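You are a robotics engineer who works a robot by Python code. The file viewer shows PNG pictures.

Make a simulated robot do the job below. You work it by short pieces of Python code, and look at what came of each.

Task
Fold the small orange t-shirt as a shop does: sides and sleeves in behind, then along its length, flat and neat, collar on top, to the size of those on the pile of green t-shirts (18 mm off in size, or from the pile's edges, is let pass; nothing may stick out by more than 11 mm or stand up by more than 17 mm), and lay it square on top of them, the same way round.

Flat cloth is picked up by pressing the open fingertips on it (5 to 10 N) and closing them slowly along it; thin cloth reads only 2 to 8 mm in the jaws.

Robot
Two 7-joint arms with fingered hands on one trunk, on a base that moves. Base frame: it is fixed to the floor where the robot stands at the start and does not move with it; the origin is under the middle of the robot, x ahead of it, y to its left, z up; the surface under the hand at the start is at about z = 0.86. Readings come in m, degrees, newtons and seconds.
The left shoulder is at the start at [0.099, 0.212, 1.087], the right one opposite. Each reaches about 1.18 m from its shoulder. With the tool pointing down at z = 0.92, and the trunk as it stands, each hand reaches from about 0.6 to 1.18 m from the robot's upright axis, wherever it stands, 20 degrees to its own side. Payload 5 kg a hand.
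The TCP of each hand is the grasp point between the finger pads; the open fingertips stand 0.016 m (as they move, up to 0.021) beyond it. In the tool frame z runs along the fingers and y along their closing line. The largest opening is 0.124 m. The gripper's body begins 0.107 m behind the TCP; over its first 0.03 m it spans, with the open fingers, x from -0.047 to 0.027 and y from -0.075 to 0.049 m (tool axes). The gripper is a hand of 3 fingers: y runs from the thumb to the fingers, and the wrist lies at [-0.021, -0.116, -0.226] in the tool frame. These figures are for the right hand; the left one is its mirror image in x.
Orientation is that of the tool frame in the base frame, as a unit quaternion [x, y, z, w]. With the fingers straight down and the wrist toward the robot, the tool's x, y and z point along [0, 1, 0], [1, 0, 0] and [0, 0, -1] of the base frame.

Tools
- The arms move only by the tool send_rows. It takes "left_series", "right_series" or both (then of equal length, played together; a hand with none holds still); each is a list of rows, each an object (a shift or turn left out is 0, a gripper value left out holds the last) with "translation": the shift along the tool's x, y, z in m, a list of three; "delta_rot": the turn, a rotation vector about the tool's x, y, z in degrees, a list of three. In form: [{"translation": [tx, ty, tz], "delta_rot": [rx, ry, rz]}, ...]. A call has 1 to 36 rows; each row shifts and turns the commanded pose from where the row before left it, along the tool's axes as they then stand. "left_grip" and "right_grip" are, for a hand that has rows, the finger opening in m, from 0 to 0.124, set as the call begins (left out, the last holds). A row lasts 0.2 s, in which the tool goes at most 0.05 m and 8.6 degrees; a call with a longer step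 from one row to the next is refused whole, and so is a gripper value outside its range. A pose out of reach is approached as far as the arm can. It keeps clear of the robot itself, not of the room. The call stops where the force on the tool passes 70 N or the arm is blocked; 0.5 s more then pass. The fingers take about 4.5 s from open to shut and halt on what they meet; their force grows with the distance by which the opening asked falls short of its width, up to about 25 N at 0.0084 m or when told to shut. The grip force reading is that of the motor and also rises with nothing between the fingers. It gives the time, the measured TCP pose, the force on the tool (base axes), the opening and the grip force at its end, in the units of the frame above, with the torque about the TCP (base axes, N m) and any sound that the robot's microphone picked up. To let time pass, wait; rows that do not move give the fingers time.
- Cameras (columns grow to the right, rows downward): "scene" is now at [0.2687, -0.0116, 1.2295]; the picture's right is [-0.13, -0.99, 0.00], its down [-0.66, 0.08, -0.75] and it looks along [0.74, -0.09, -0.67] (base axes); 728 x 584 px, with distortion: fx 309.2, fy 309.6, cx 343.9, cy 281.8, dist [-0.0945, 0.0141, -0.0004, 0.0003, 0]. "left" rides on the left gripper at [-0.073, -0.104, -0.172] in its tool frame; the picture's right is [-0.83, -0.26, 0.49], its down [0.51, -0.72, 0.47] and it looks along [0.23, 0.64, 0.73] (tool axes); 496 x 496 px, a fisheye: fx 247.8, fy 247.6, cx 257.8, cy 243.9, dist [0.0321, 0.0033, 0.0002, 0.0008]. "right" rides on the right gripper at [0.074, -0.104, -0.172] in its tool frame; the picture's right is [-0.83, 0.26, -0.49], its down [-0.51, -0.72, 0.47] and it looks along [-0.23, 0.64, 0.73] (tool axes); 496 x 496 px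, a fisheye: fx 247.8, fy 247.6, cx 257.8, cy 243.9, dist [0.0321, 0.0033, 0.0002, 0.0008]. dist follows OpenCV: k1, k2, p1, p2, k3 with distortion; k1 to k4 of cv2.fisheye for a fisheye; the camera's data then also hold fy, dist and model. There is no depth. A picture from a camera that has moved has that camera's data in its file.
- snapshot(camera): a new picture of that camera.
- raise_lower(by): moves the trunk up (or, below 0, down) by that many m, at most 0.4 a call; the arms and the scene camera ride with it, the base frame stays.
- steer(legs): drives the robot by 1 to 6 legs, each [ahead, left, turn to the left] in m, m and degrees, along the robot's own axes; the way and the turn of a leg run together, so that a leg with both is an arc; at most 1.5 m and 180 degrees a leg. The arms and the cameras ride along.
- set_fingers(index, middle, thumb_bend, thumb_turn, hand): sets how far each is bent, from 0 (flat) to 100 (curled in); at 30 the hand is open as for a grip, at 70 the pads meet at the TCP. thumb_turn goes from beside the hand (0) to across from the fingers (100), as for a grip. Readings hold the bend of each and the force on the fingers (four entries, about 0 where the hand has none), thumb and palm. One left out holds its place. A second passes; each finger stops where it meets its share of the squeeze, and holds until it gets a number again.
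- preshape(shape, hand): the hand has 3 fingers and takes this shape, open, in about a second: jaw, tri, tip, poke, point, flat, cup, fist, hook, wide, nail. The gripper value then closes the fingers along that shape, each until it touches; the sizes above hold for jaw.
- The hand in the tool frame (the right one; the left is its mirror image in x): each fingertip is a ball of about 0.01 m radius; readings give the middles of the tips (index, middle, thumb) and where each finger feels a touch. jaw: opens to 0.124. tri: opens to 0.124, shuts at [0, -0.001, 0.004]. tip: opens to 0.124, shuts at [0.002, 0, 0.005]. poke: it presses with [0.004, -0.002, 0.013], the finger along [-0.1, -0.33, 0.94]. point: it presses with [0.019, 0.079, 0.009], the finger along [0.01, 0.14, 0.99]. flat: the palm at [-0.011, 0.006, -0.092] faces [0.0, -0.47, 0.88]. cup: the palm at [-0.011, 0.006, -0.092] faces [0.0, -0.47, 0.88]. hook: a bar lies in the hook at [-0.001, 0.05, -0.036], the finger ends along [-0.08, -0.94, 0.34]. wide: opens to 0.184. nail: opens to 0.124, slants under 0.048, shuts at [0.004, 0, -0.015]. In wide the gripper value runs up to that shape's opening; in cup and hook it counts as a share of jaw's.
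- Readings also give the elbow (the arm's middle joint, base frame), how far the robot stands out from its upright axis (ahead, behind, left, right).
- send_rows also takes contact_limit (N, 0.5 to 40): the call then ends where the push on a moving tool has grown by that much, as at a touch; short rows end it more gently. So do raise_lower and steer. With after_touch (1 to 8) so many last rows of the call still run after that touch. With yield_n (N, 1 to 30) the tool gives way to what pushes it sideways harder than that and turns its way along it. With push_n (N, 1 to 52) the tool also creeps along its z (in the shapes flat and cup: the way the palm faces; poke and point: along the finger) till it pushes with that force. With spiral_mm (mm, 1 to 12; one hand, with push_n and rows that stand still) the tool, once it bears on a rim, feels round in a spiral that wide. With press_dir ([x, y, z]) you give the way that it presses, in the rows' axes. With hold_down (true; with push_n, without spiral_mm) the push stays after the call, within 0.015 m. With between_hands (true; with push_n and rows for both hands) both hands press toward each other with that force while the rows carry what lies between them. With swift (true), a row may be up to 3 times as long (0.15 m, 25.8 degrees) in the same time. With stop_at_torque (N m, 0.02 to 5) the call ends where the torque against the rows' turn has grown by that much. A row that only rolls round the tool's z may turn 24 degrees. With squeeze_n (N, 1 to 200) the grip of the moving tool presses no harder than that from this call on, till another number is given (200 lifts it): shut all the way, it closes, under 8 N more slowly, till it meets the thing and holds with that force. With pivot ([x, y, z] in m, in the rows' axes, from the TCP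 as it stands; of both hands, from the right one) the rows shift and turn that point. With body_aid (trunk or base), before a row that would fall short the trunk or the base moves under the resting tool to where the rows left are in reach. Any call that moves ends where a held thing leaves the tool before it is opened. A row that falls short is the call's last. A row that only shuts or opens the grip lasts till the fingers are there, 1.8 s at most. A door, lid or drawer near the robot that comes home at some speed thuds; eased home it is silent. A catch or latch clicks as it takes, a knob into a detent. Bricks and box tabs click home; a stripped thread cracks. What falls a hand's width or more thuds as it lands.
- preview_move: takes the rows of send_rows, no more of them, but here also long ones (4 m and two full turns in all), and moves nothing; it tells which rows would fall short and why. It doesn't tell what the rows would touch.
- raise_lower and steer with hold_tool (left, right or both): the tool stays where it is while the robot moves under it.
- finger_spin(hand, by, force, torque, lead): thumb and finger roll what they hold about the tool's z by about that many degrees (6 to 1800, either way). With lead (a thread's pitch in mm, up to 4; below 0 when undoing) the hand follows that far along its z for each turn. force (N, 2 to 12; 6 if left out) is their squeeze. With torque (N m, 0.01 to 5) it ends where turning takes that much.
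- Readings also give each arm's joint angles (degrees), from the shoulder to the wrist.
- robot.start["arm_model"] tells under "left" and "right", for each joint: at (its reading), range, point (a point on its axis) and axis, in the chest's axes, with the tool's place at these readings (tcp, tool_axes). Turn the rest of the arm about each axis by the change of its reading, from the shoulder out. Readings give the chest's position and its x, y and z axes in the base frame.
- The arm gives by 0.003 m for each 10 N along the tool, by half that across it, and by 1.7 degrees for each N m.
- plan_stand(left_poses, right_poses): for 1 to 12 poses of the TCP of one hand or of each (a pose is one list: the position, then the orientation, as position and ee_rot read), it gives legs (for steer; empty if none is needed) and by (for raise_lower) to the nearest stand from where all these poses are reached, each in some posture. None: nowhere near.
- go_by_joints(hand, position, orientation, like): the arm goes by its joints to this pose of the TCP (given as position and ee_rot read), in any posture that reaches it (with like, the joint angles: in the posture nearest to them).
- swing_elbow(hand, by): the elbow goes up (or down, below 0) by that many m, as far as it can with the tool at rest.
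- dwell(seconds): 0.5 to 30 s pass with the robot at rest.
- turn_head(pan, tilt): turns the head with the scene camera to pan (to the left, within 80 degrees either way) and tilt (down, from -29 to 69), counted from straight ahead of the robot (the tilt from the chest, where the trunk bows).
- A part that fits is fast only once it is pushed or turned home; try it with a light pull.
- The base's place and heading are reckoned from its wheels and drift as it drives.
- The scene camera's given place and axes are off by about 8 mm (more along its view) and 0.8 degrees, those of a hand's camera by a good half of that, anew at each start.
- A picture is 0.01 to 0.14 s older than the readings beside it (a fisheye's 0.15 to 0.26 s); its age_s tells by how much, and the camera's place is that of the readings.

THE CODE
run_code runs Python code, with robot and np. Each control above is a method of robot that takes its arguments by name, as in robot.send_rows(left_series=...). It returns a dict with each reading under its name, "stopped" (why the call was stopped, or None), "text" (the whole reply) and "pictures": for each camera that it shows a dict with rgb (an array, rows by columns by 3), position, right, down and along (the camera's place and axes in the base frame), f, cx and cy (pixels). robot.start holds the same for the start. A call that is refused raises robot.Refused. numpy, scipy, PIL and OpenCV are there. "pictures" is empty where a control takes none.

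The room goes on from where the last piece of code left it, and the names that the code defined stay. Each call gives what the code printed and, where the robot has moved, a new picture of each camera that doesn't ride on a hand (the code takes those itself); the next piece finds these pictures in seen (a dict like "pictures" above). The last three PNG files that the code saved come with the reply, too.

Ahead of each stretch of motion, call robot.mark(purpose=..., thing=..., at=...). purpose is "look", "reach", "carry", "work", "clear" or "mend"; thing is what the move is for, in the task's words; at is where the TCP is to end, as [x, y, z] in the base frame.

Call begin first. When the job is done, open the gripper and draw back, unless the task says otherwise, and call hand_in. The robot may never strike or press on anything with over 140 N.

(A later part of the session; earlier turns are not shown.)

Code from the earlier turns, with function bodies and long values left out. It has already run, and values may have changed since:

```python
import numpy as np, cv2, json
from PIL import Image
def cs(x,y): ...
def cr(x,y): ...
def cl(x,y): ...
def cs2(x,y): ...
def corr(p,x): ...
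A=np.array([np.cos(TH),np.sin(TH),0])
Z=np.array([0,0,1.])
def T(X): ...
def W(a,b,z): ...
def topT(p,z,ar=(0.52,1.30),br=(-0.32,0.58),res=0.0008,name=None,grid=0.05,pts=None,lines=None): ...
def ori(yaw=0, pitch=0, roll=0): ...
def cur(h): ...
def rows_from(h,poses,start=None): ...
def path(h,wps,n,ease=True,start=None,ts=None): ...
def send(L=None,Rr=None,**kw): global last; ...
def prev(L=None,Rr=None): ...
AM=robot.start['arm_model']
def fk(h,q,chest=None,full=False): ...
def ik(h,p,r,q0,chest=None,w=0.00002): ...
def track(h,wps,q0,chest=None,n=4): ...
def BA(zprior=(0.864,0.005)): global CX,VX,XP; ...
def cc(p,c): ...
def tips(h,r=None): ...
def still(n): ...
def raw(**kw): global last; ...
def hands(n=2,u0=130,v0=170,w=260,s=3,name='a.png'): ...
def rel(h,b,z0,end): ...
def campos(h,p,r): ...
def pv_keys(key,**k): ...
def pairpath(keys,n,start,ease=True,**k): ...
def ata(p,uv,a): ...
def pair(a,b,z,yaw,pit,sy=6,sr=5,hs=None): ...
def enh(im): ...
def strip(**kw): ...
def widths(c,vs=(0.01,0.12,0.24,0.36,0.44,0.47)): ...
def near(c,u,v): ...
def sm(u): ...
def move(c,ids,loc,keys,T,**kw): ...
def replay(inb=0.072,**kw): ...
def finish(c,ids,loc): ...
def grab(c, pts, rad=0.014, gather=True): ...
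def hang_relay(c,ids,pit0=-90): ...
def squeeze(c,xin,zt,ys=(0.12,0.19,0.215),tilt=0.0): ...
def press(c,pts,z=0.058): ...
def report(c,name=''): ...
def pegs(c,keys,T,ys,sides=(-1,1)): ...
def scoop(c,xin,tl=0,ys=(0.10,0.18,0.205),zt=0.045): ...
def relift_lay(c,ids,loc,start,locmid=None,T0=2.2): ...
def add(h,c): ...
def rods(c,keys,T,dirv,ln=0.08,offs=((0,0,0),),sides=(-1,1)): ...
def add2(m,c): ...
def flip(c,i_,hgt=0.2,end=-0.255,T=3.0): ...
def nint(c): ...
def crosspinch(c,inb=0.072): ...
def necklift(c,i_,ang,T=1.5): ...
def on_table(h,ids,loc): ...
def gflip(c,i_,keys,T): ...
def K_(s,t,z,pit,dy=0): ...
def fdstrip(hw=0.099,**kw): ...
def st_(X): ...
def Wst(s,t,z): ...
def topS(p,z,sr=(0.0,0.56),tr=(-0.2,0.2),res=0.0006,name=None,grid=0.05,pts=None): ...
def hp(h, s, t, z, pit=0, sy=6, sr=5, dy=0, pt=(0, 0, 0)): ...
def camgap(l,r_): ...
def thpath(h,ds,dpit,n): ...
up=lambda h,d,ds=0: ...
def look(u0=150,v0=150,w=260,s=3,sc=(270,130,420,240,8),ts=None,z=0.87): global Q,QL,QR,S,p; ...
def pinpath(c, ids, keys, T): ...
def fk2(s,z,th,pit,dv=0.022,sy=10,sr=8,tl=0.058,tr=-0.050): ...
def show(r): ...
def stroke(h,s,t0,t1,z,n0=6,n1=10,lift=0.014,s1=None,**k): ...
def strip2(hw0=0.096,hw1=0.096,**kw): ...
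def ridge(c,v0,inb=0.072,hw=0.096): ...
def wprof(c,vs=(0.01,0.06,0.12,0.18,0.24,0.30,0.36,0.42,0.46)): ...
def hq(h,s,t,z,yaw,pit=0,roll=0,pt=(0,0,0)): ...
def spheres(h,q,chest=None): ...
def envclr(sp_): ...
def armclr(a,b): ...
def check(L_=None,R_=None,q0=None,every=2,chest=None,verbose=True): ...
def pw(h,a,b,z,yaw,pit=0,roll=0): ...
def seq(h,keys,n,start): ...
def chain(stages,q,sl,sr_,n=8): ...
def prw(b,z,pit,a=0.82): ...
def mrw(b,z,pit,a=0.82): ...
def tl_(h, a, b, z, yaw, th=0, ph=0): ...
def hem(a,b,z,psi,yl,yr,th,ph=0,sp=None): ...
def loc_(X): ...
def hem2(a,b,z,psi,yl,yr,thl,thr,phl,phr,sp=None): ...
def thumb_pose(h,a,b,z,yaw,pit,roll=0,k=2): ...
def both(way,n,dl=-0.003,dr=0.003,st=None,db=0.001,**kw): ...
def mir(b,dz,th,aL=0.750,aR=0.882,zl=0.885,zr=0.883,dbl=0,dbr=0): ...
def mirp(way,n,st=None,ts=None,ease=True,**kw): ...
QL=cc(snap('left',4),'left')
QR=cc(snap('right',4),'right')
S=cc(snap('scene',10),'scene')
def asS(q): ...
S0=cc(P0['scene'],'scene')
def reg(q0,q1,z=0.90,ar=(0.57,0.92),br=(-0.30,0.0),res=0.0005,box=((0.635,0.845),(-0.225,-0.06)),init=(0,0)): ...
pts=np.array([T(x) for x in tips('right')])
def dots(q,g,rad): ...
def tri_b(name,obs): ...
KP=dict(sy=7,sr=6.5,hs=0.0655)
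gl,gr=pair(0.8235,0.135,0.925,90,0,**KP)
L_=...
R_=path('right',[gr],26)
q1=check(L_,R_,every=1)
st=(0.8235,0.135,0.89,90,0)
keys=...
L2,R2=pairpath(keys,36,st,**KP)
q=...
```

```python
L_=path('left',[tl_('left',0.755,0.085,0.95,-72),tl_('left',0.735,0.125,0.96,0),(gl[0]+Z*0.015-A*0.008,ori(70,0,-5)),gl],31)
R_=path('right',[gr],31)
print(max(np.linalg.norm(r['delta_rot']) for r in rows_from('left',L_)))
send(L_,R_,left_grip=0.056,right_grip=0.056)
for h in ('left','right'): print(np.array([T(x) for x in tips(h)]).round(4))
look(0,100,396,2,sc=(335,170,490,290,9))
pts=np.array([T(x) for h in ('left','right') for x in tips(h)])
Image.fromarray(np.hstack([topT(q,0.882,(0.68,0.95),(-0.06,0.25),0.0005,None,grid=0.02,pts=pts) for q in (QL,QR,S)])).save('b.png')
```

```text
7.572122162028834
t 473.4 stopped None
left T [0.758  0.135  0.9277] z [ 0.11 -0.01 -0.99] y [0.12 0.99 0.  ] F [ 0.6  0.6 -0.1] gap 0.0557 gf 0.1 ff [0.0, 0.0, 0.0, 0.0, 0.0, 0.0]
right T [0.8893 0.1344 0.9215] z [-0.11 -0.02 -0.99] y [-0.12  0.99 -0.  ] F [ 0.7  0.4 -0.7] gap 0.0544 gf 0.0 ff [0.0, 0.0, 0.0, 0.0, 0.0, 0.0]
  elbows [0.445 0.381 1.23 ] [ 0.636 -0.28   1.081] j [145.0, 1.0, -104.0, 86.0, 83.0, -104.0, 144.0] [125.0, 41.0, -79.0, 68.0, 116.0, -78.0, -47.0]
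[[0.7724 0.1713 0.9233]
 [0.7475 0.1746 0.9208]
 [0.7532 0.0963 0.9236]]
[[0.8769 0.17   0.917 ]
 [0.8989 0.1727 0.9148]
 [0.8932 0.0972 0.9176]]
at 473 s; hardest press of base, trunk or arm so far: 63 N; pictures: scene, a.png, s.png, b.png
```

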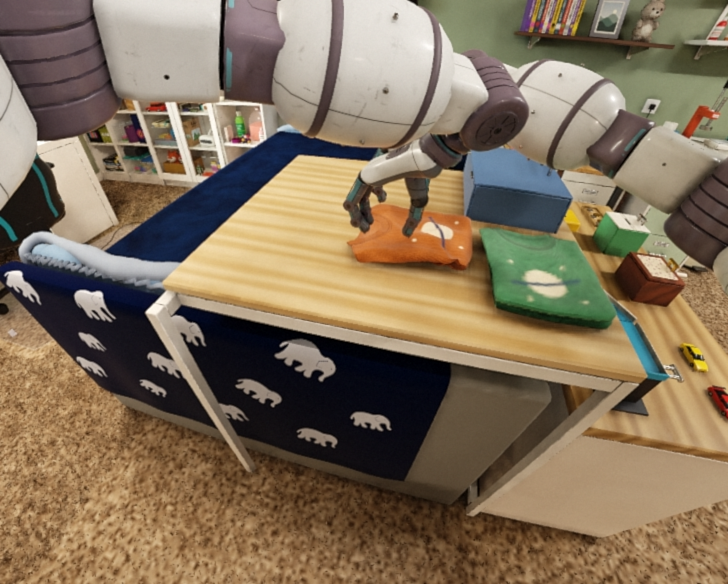

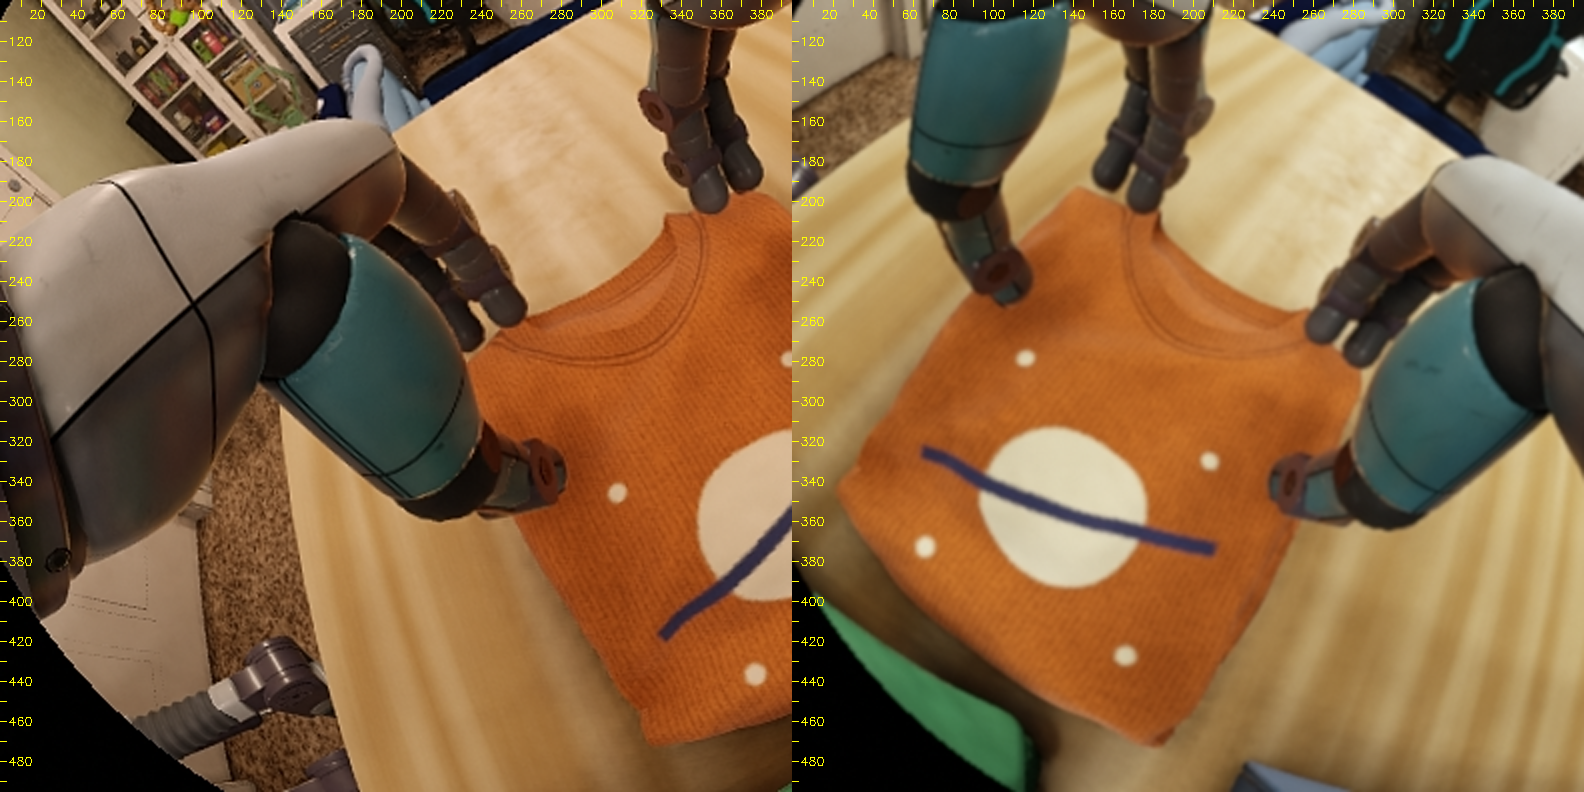

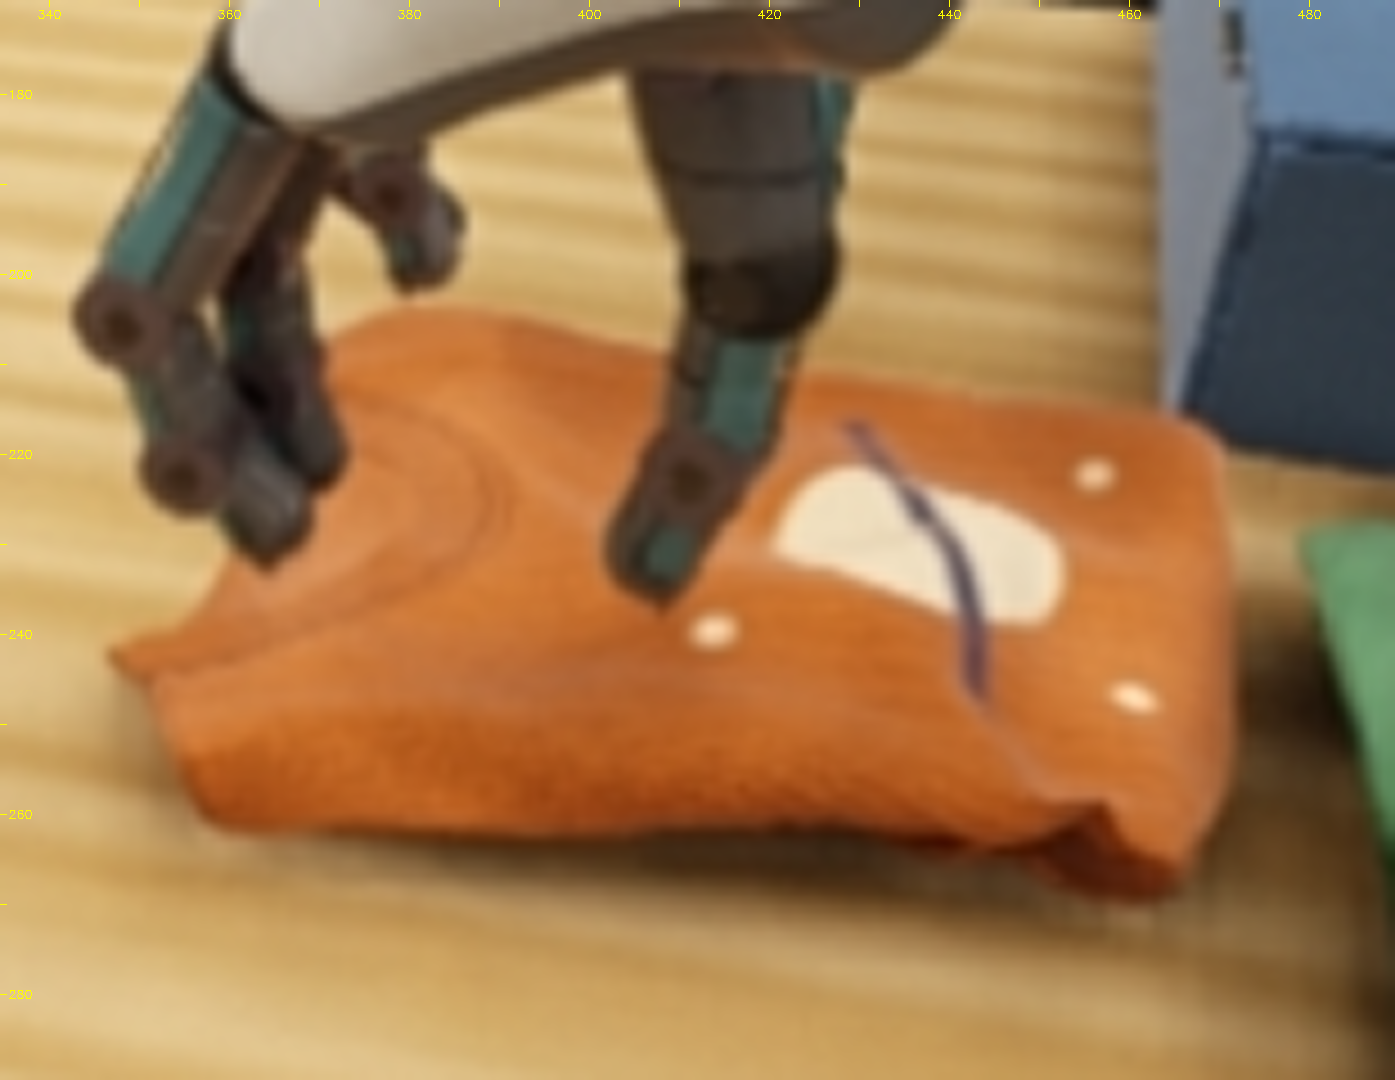

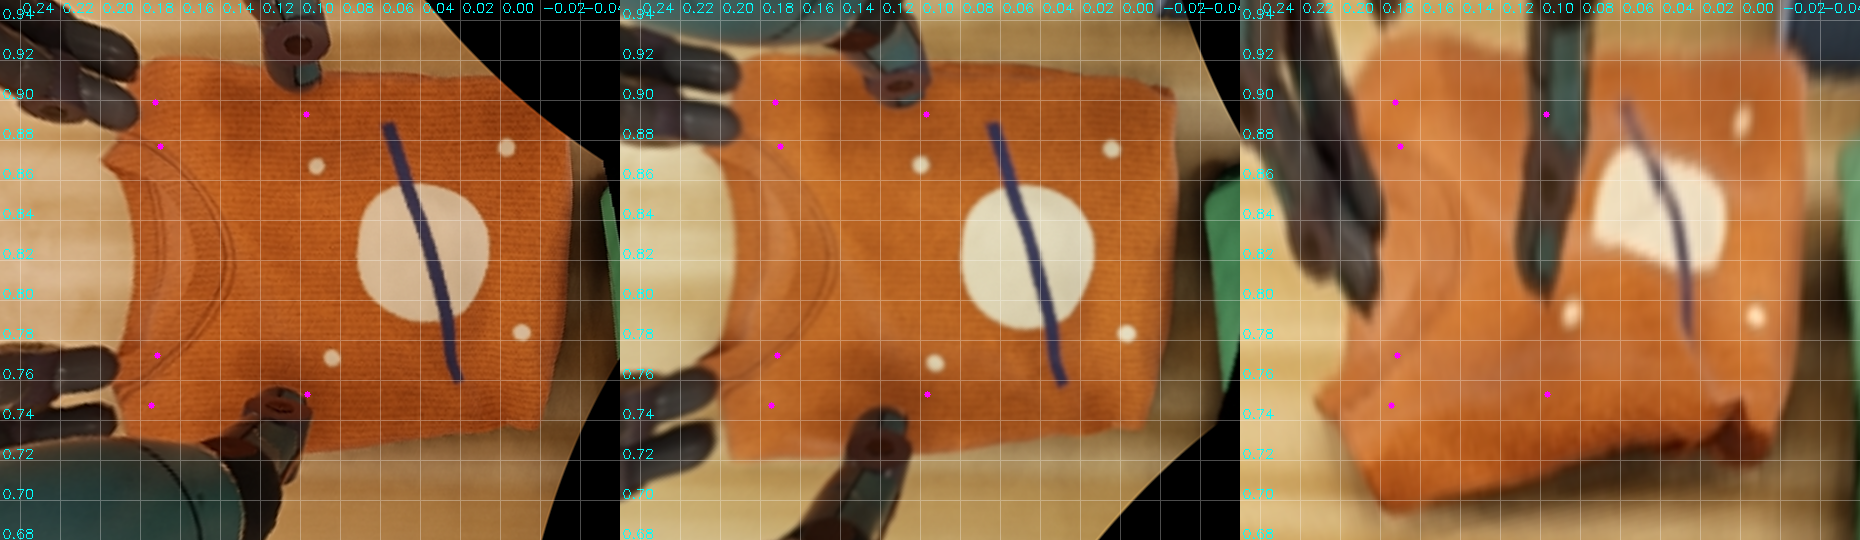

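```python
PI=dict(S=S,QL=QL,QR=QR)
gl,gr=pair(0.8235,0.135,0.890,90,0,**KP)
send(path('left',[gl],6),path('right',[gr],6))
raw(left_series=still(7),right_series=still(7),push_n=8)
for h in ('left','right'): print(np.array([T(x) for x in tips(h)]).round(4))
look(0,100,396,2,sc=(335,170,490,290,9))
```

```text
t 475.0 stopped None
left T [0.7579 0.1351 0.893 ] z [ 0.11 -0.01 -0.99] y [0.12 0.99 0.  ] F [0.5 0.3 0.7] gap 0.0557 gf 0.0 ff [0.0, 0.1, 0.0, 0.0, 0.0, 0.1]
right T [0.8884 0.1351 0.8877] z [-0.12 -0.01 -0.99] y [-0.13  0.99  0.01] F [-0.   0.5  0.3] gap 0.0544 gf 0.1 ff [0.0, 0.1, 0.1, 0.1, 0.0, 0.0]
  elbows [0.451 0.382 1.21 ] [ 0.635 -0.283  1.067] j [142.0, 1.0, -106.0, 87.0, 81.0, -103.0, 145.0] [122.0, 42.0, -80.0, 69.0, 117.0, -75.0, -49.0]
t 477.1 stopped None
left T [0.758  0.1345 0.8844] z [ 0.11 -0.02 -0.99] y [ 0.12  0.99 -0.  ] F [0.2 0.7 6.4] gap 0.0563 gf 0.0 ff [0.0, 0.1, 0.1, 0.0, 0.1, 0.0]
right T [0.8865 0.1354 0.8807] z [-0.11 -0.01 -0.99] y [-0.13  0.99  0.01] F [ 0.3 -0.1  7.9] gap 0.0563 gf 0.1 ff [0.0, 0.0, 0.1, 0.0, 0.1, 0.0]
  elbows [0.453 0.381 1.203] [ 0.634 -0.285  1.062] j [142.0, 1.0, -106.0, 87.0, 80.0, -102.0, 146.0] [122.0, 42.0, -80.0, 69.0, 116.0, -75.0, -49.0]
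[[0.7724 0.1708 0.8799]
 [0.7471 0.1728 0.8778]
 [0.7539 0.0956 0.8814]]
[[0.8737 0.1709 0.8765]
 [0.8975 0.1744 0.8745]
 [0.8909 0.0972 0.8771]]
at 479 s; hardest press of base, trunk or arm so far: 63 N; pictures: scene, a.png, s.png
```

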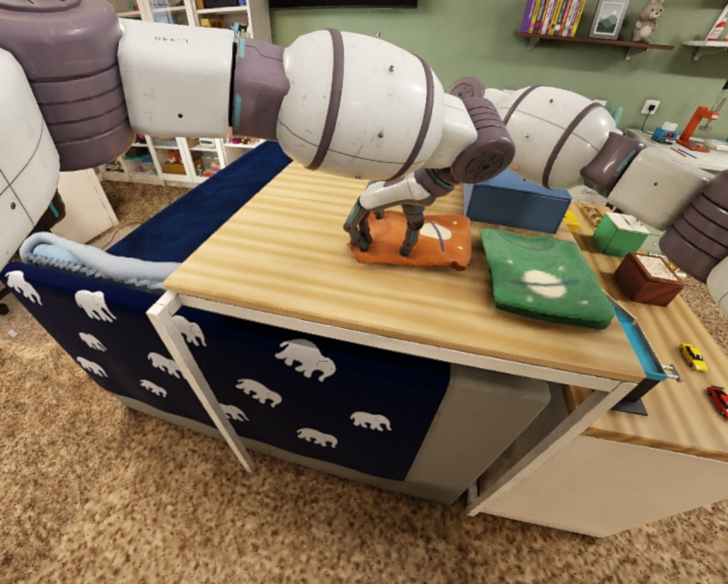

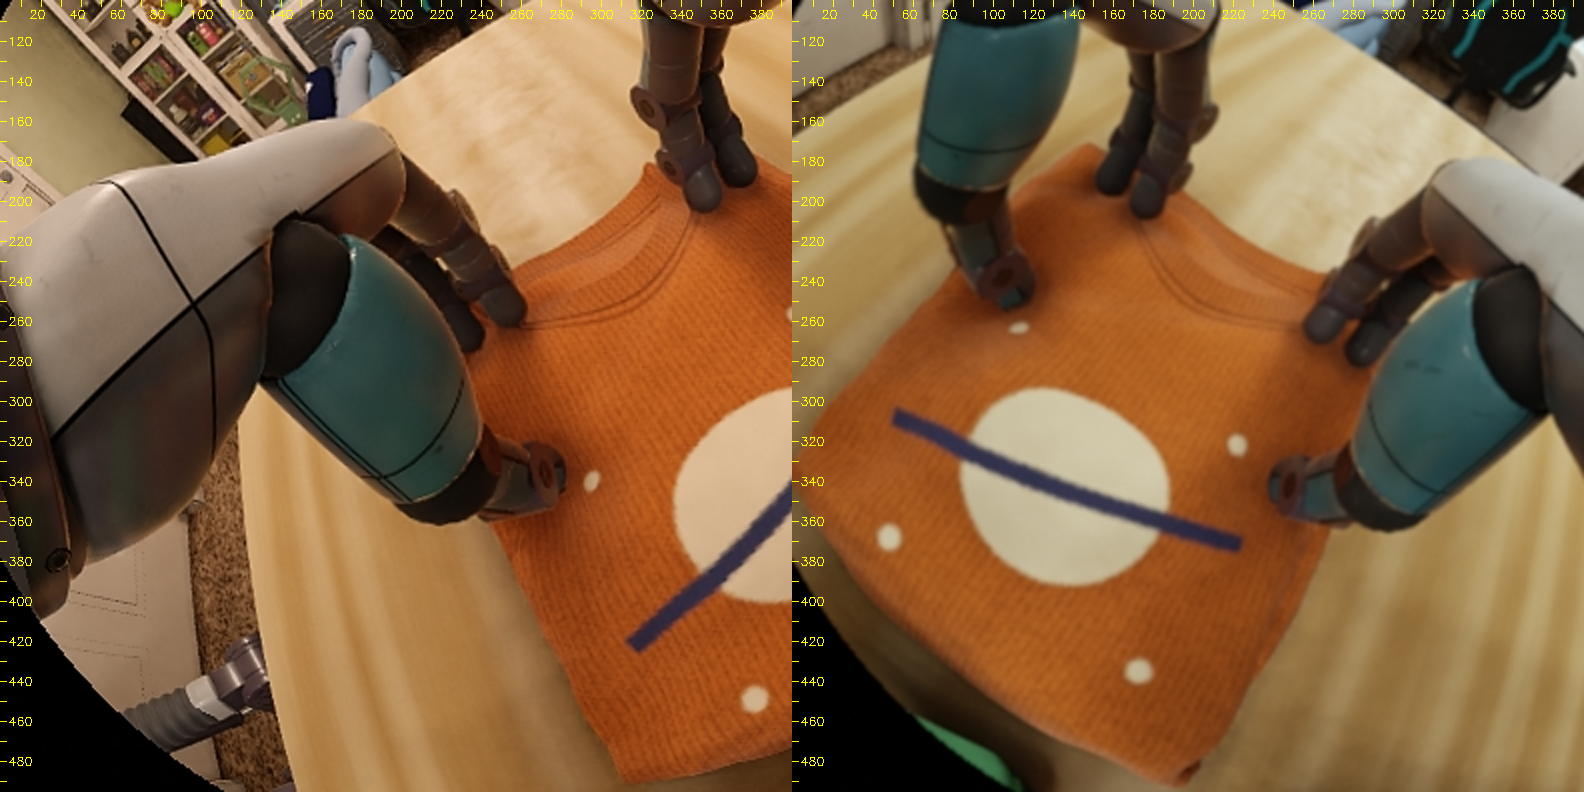

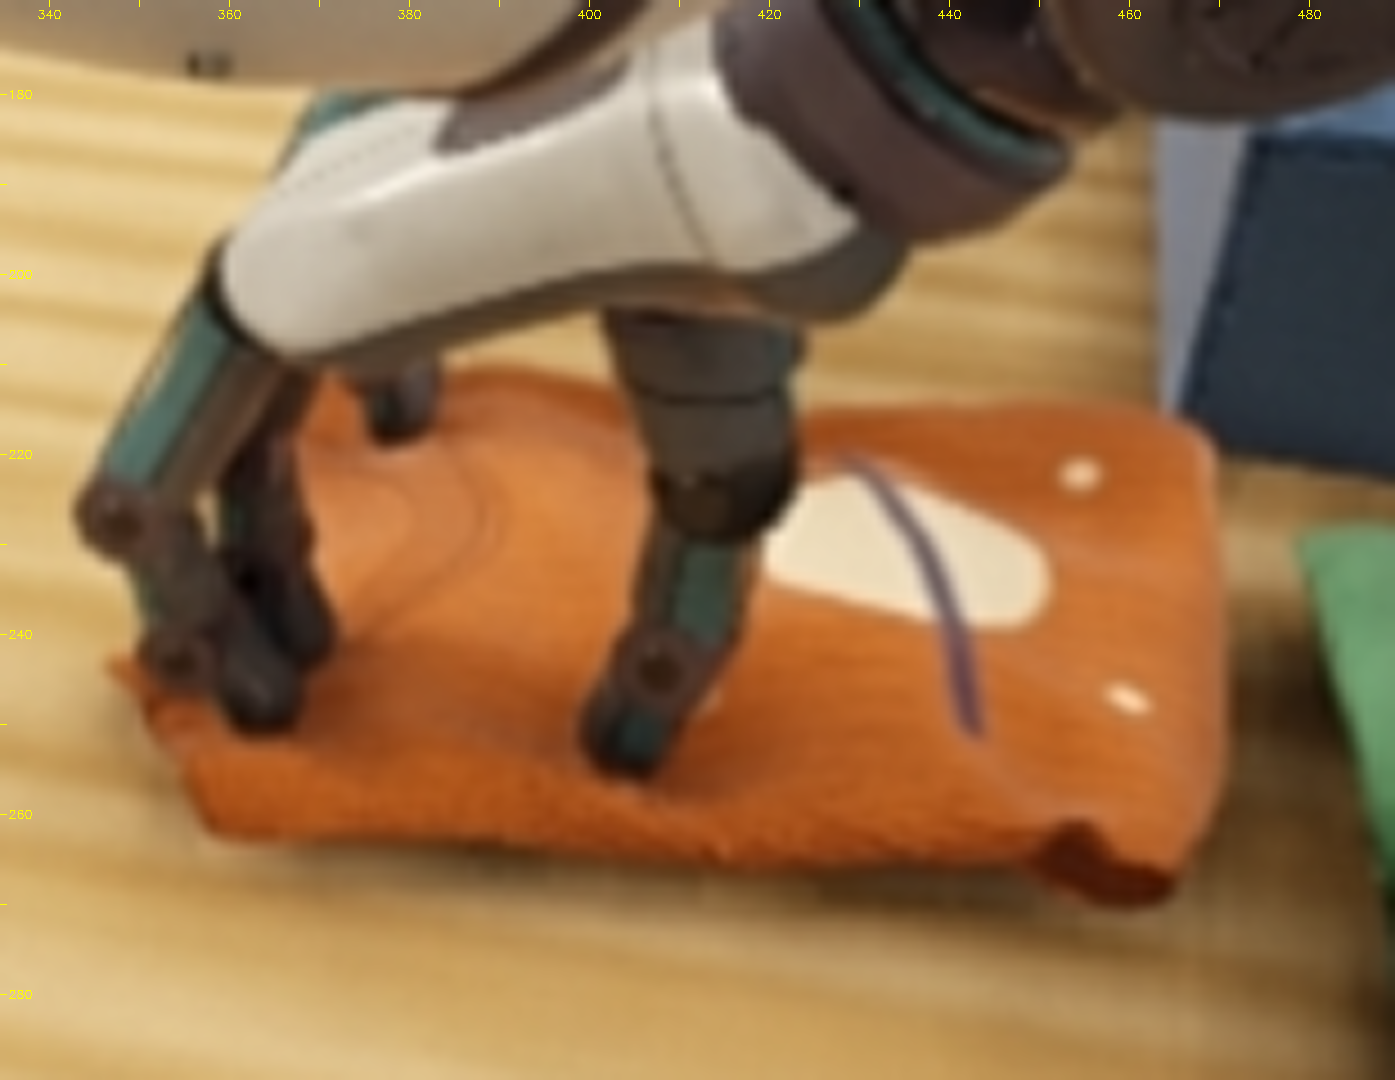

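```python
raw(left_series=still(14),right_series=still(14),left_grip=0.0,right_grip=0.0,push_n=8)
for h in ('left','right'): print(np.array([T(x) for x in tips(h)]).round(4))
look(0,100,396,2,sc=(335,170,490,290,9))
```

```text
t 484.5 stopped None
left T [0.7583 0.1342 0.8849] z [ 0.12 -0.02 -0.99] y [ 0.12  0.99 -0.  ] F [1.9 0.1 8.3] gap 0.0 gf 24.9 ff [0.0, 0.0, 0.1, 0.0, 0.0, 0.1]
right T [0.8845 0.1361 0.8828] z [-0.11 -0.01 -0.99] y [-0.13  0.99  0.  ] F [-2.3  0.3  8.4] gap 0.0 gf 25.0 ff [0.0, 0.0, 0.0, 0.0, 0.1, 0.0]
  elbows [0.454 0.382 1.202] [ 0.635 -0.284  1.063] j [141.0, 1.0, -106.0, 87.0, 80.0, -103.0, 146.0] [122.0, 42.0, -80.0, 70.0, 116.0, -75.0, -48.0]
[[0.7674 0.1338 0.8824]
 [0.7431 0.1374 0.8795]
 [0.7566 0.1097 0.8822]]
[[0.8768 0.1378 0.8782]
 [0.8989 0.1424 0.876 ]
 [0.8865 0.1134 0.8786]]
at 485 s; hardest press of base, trunk or arm so far: 63 N; pictures: scene, a.png, s.png
```

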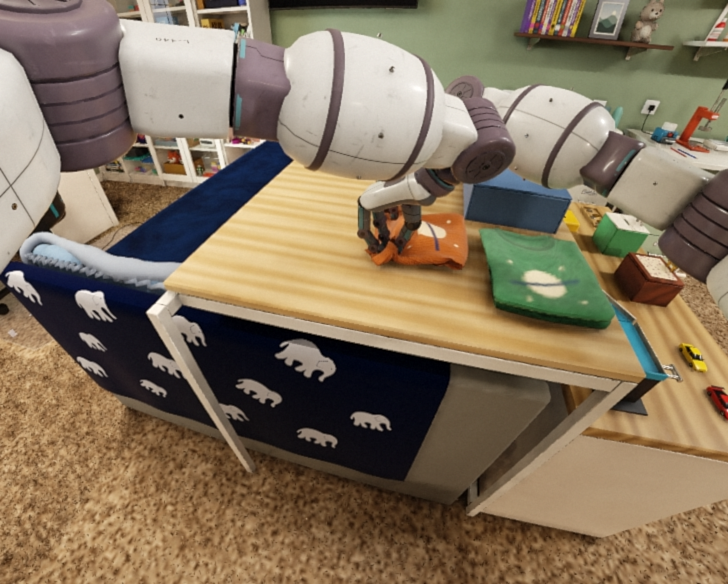

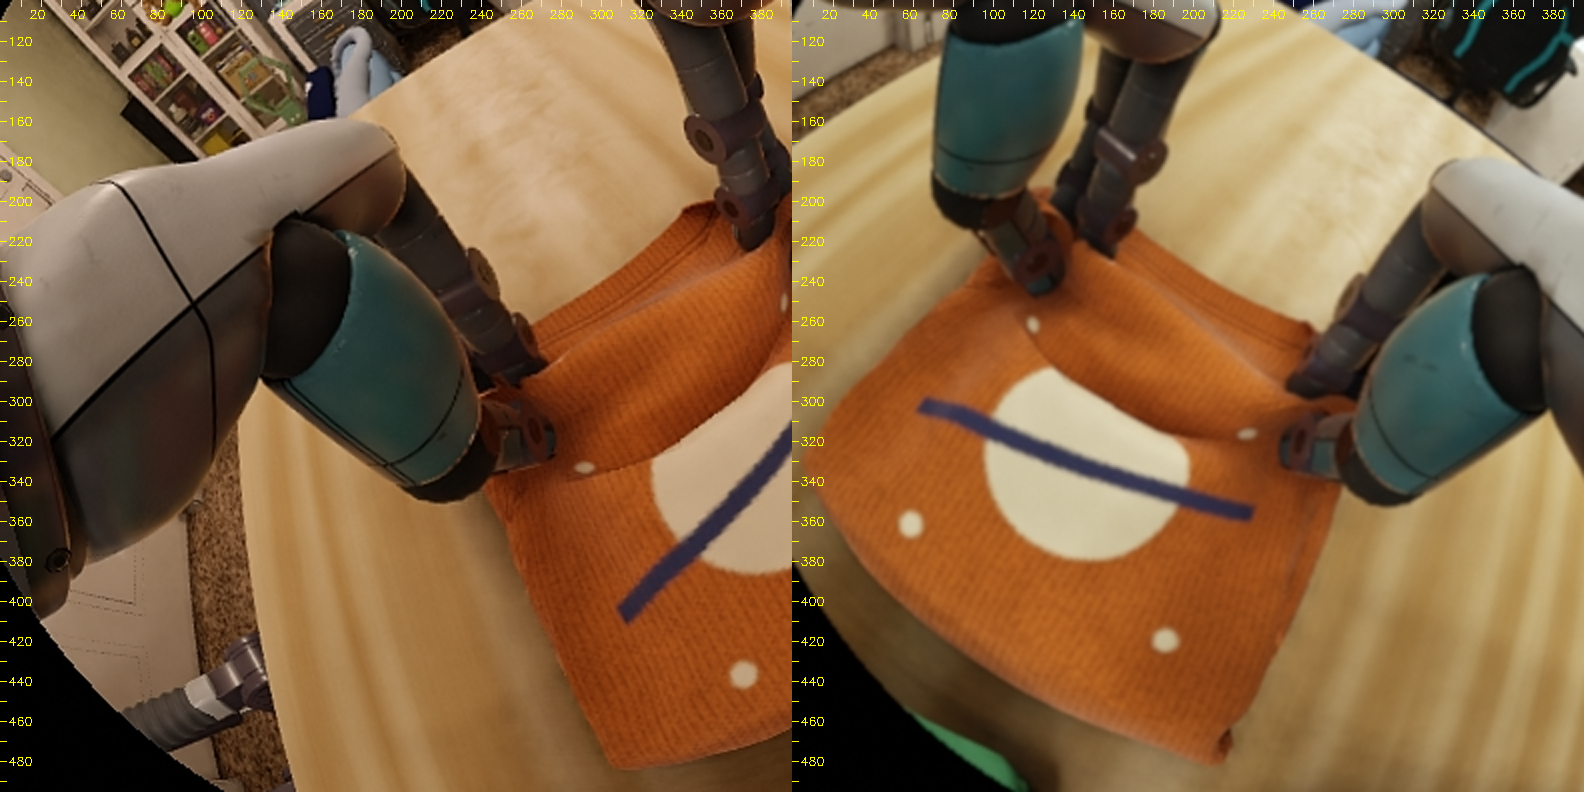

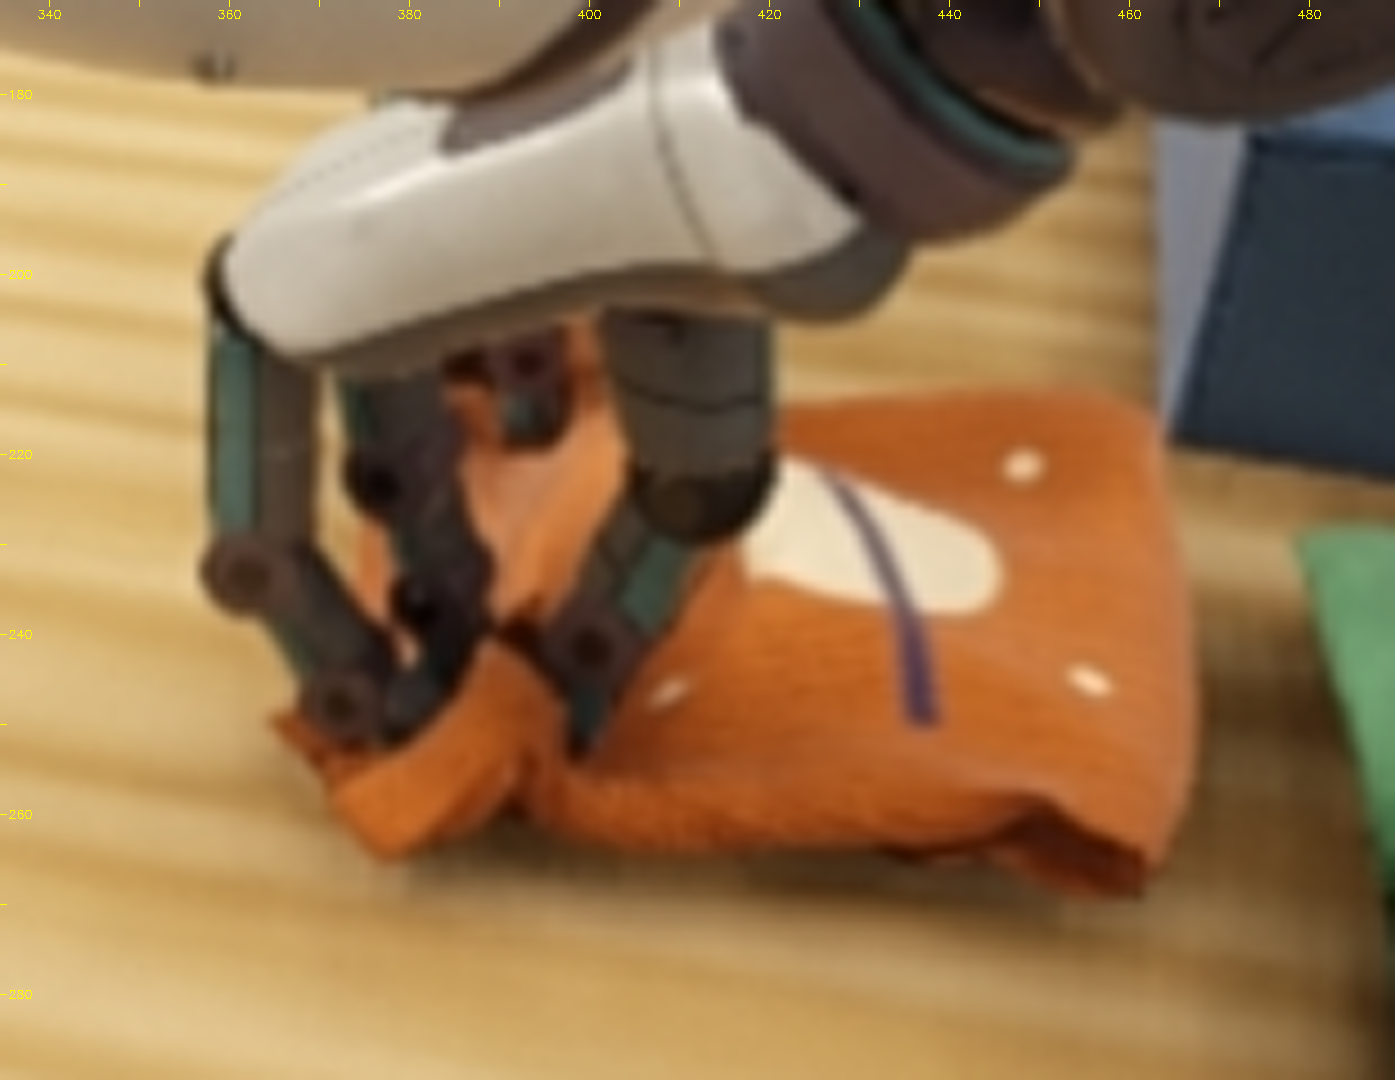

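```python
robot.mark(purpose='carry',thing='folded orange t-shirt onto the pile of green t-shirts',at=[float(v) for v in W(0.805,-0.078,0.925)])
KP=dict(sy=7,sr=6.5,hs=0.0638)
gl,gr=pair(0.8215,0.131,0.94,90,0,**KP)
send(path('left',[gl],8),path('right',[gr],8))
for h in ('left','right'): print(np.array([T(x) for x in tips(h)]).round(4))
look(0,100,396,2,sc=(335,170,490,290,9))
```

```text
t 487.4 stopped None
left T [0.7588 0.1317 0.9385] z [ 0.11 -0.01 -0.99] y [0.12 0.99 0.  ] F [ 2.2  0.7 -0.3] gap 0.0 gf 25.7 ff [0.0, 0.1, 0.0, 0.0, 0.0, 0.0]
right T [0.8879 0.1307 0.9317] z [-0.11 -0.01 -0.99] y [-0.12  0.99  0.  ] F [-1.5  0.2 -0.5] gap 0.0 gf 25.2 ff [0.0, 0.1, 0.0, 0.0, 0.0, 0.0]
  elbows [0.446 0.379 1.23 ] [ 0.635 -0.283  1.081] j [145.0, 1.0, -103.0, 86.0, 83.0, -105.0, 143.0] [124.0, 42.0, -78.0, 69.0, 116.0, -79.0, -46.0]
[[0.7679 0.1313 0.936 ]
 [0.7436 0.1349 0.9331]
 [0.7571 0.1072 0.9357]]
[[0.8801 0.1324 0.9271]
 [0.9022 0.1365 0.9253]
 [0.8897 0.1079 0.9276]]
at 487 s; hardest press of base, trunk or arm so far: 63 N; pictures: scene, a.png, s.png
```

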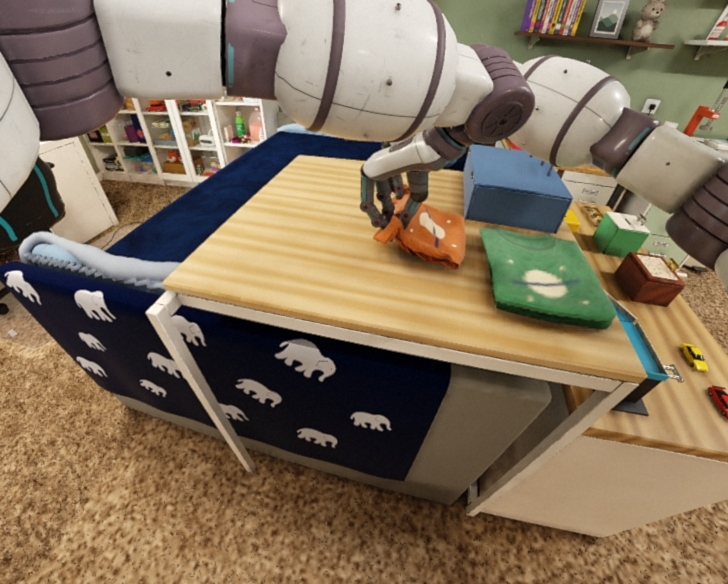

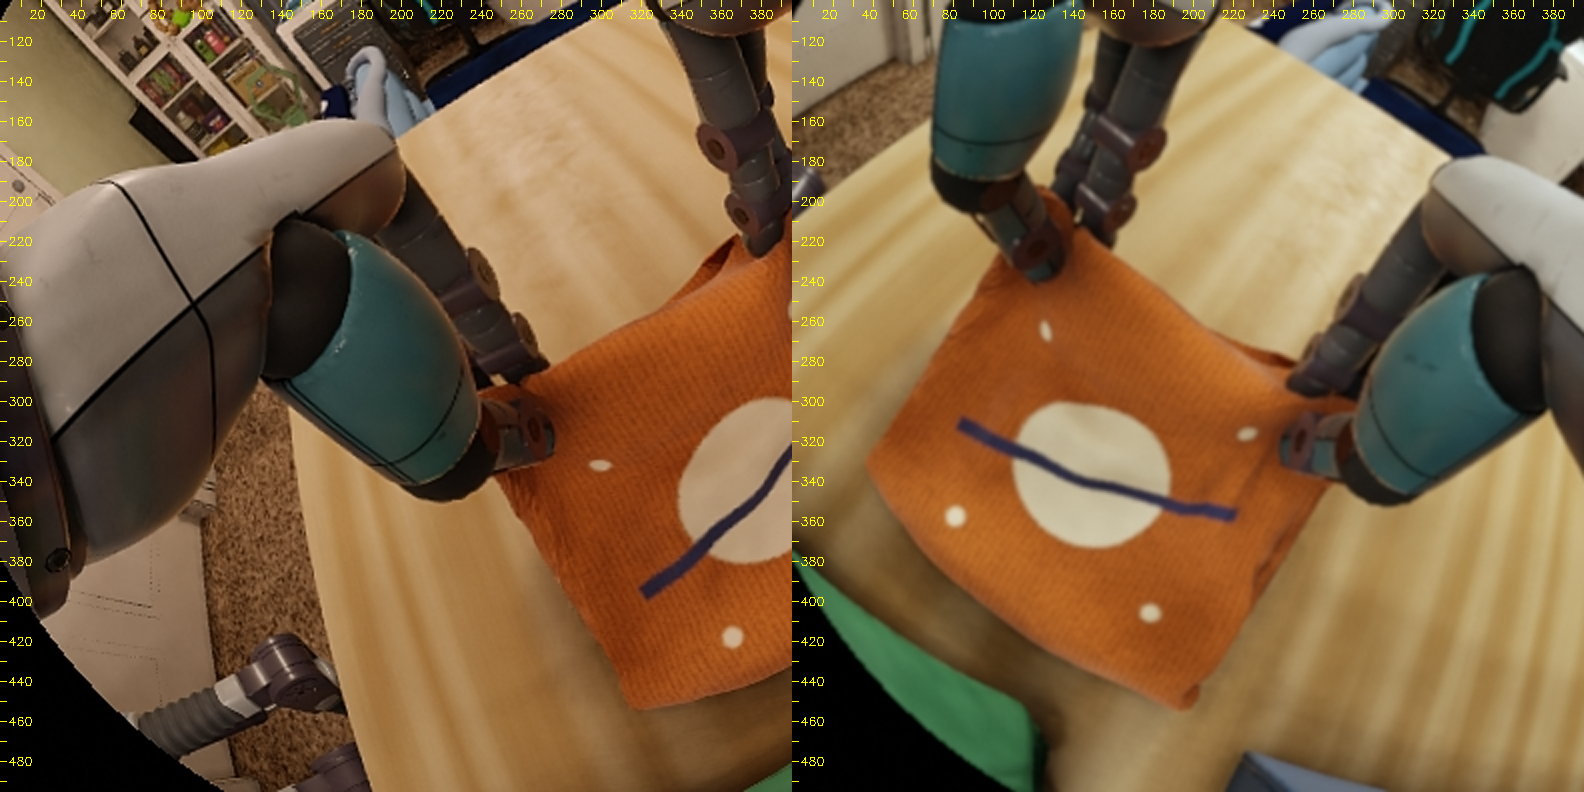

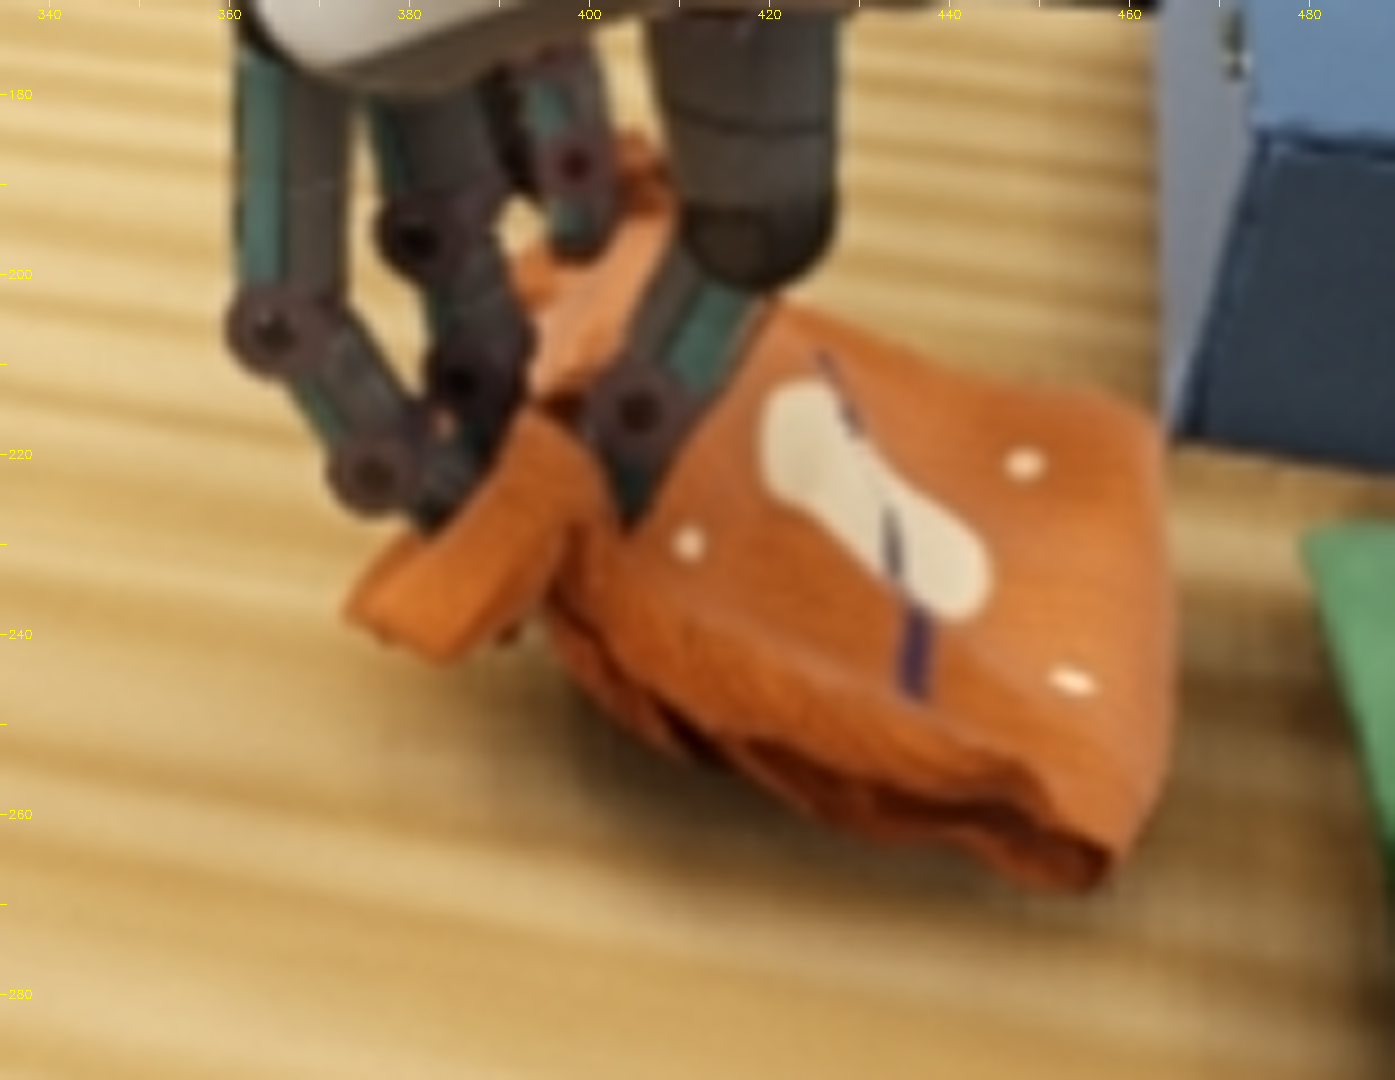

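```python
KP=dict(sy=7,sr=7,hs=0.0635)
st=(0.8233,0.131,0.935,90,0)
keys=[(0.822,0.118,1.0,89,0),(0.815,0.085,1.06,80,0),(0.765,-0.04,1.085,40,0),(0.70,-0.141,1.08,2,0)]
L_,R_=pairpath(keys,32,st,**KP)
print(max(np.linalg.norm(r['delta_rot']) for r in rows_from('left',L_)),camgap(L_[5],R_[5]))
check(L_,R_); prev(L_,R_)
```

```text
4.2919091965276825 0.049493105110168564
check {'arm': (0.006, 'cam-cam', 31), 'left': (0.134, 'thumb-table', 0), 'right': (0.105, 'elbow-pile', 0)} ikerr 0.0 q [149.0, 3.0, -86.0, 97.0, 80.0, -73.0, 74.0] [142.0, 92.0, -75.0, 125.0, 85.0, -86.0, 49.0]
every row is in reach
left fingertips at the last pose, as now bent (base frame): [[0.613, -0.345, 1.08], [0.624, -0.323, 1.077], [0.594, -0.326, 1.08]]
right fingertips at the last pose, as now bent (base frame): [[0.577, -0.448, 1.073], [0.573, -0.471, 1.07], [0.55, -0.449, 1.073]]
at 487 s; hardest press of base, trunk or arm so far: 63 N; pictures: scene
```

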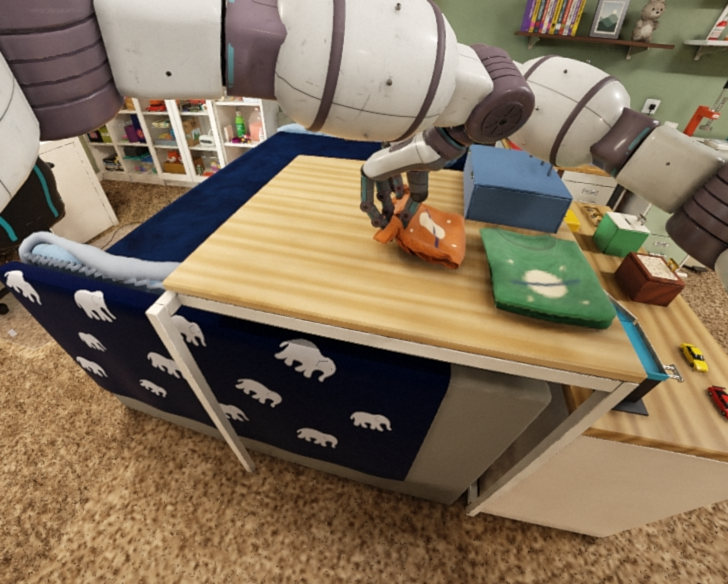

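```python
L_,R_=pairpath([(0.822,0.118,1.0,89,0),(0.818,0.098,1.045,84,0)],12,st,**KP)
send(L_,R_)
look(0,100,396,2,sc=(335,120,520,290,7))
```

```text
t 490.3 stopped None
left T [0.7544 0.1037 1.0483] z [ 0.12 -0.02 -0.99] y [0.23 0.97 0.  ] F [ 1.6  0.4 -0.3] gap 0.0 gf 24.9 ff [0.1, 0.0, 0.0, 0.1, 0.0, 0.0]
right T [0.881  0.0904 1.0416] z [-0.12  0.   -0.99] y [-0.02  1.    0.  ] F [-0.8  0.4 -0.6] gap 0.0 gf 24.8 ff [0.0, 0.1, 0.0, 0.0, 0.0, 0.0]
  elbows [0.427 0.363 1.287] [ 0.624 -0.314  1.129] j [152.0, -0.0, -98.0, 84.0, 85.0, -108.0, 134.0] [132.0, 45.0, -77.0, 71.0, 117.0, -83.0, -38.0]
at 491 s; hardest press of base, trunk or arm so far: 63 N; pictures: scene, a.png, s.png
```

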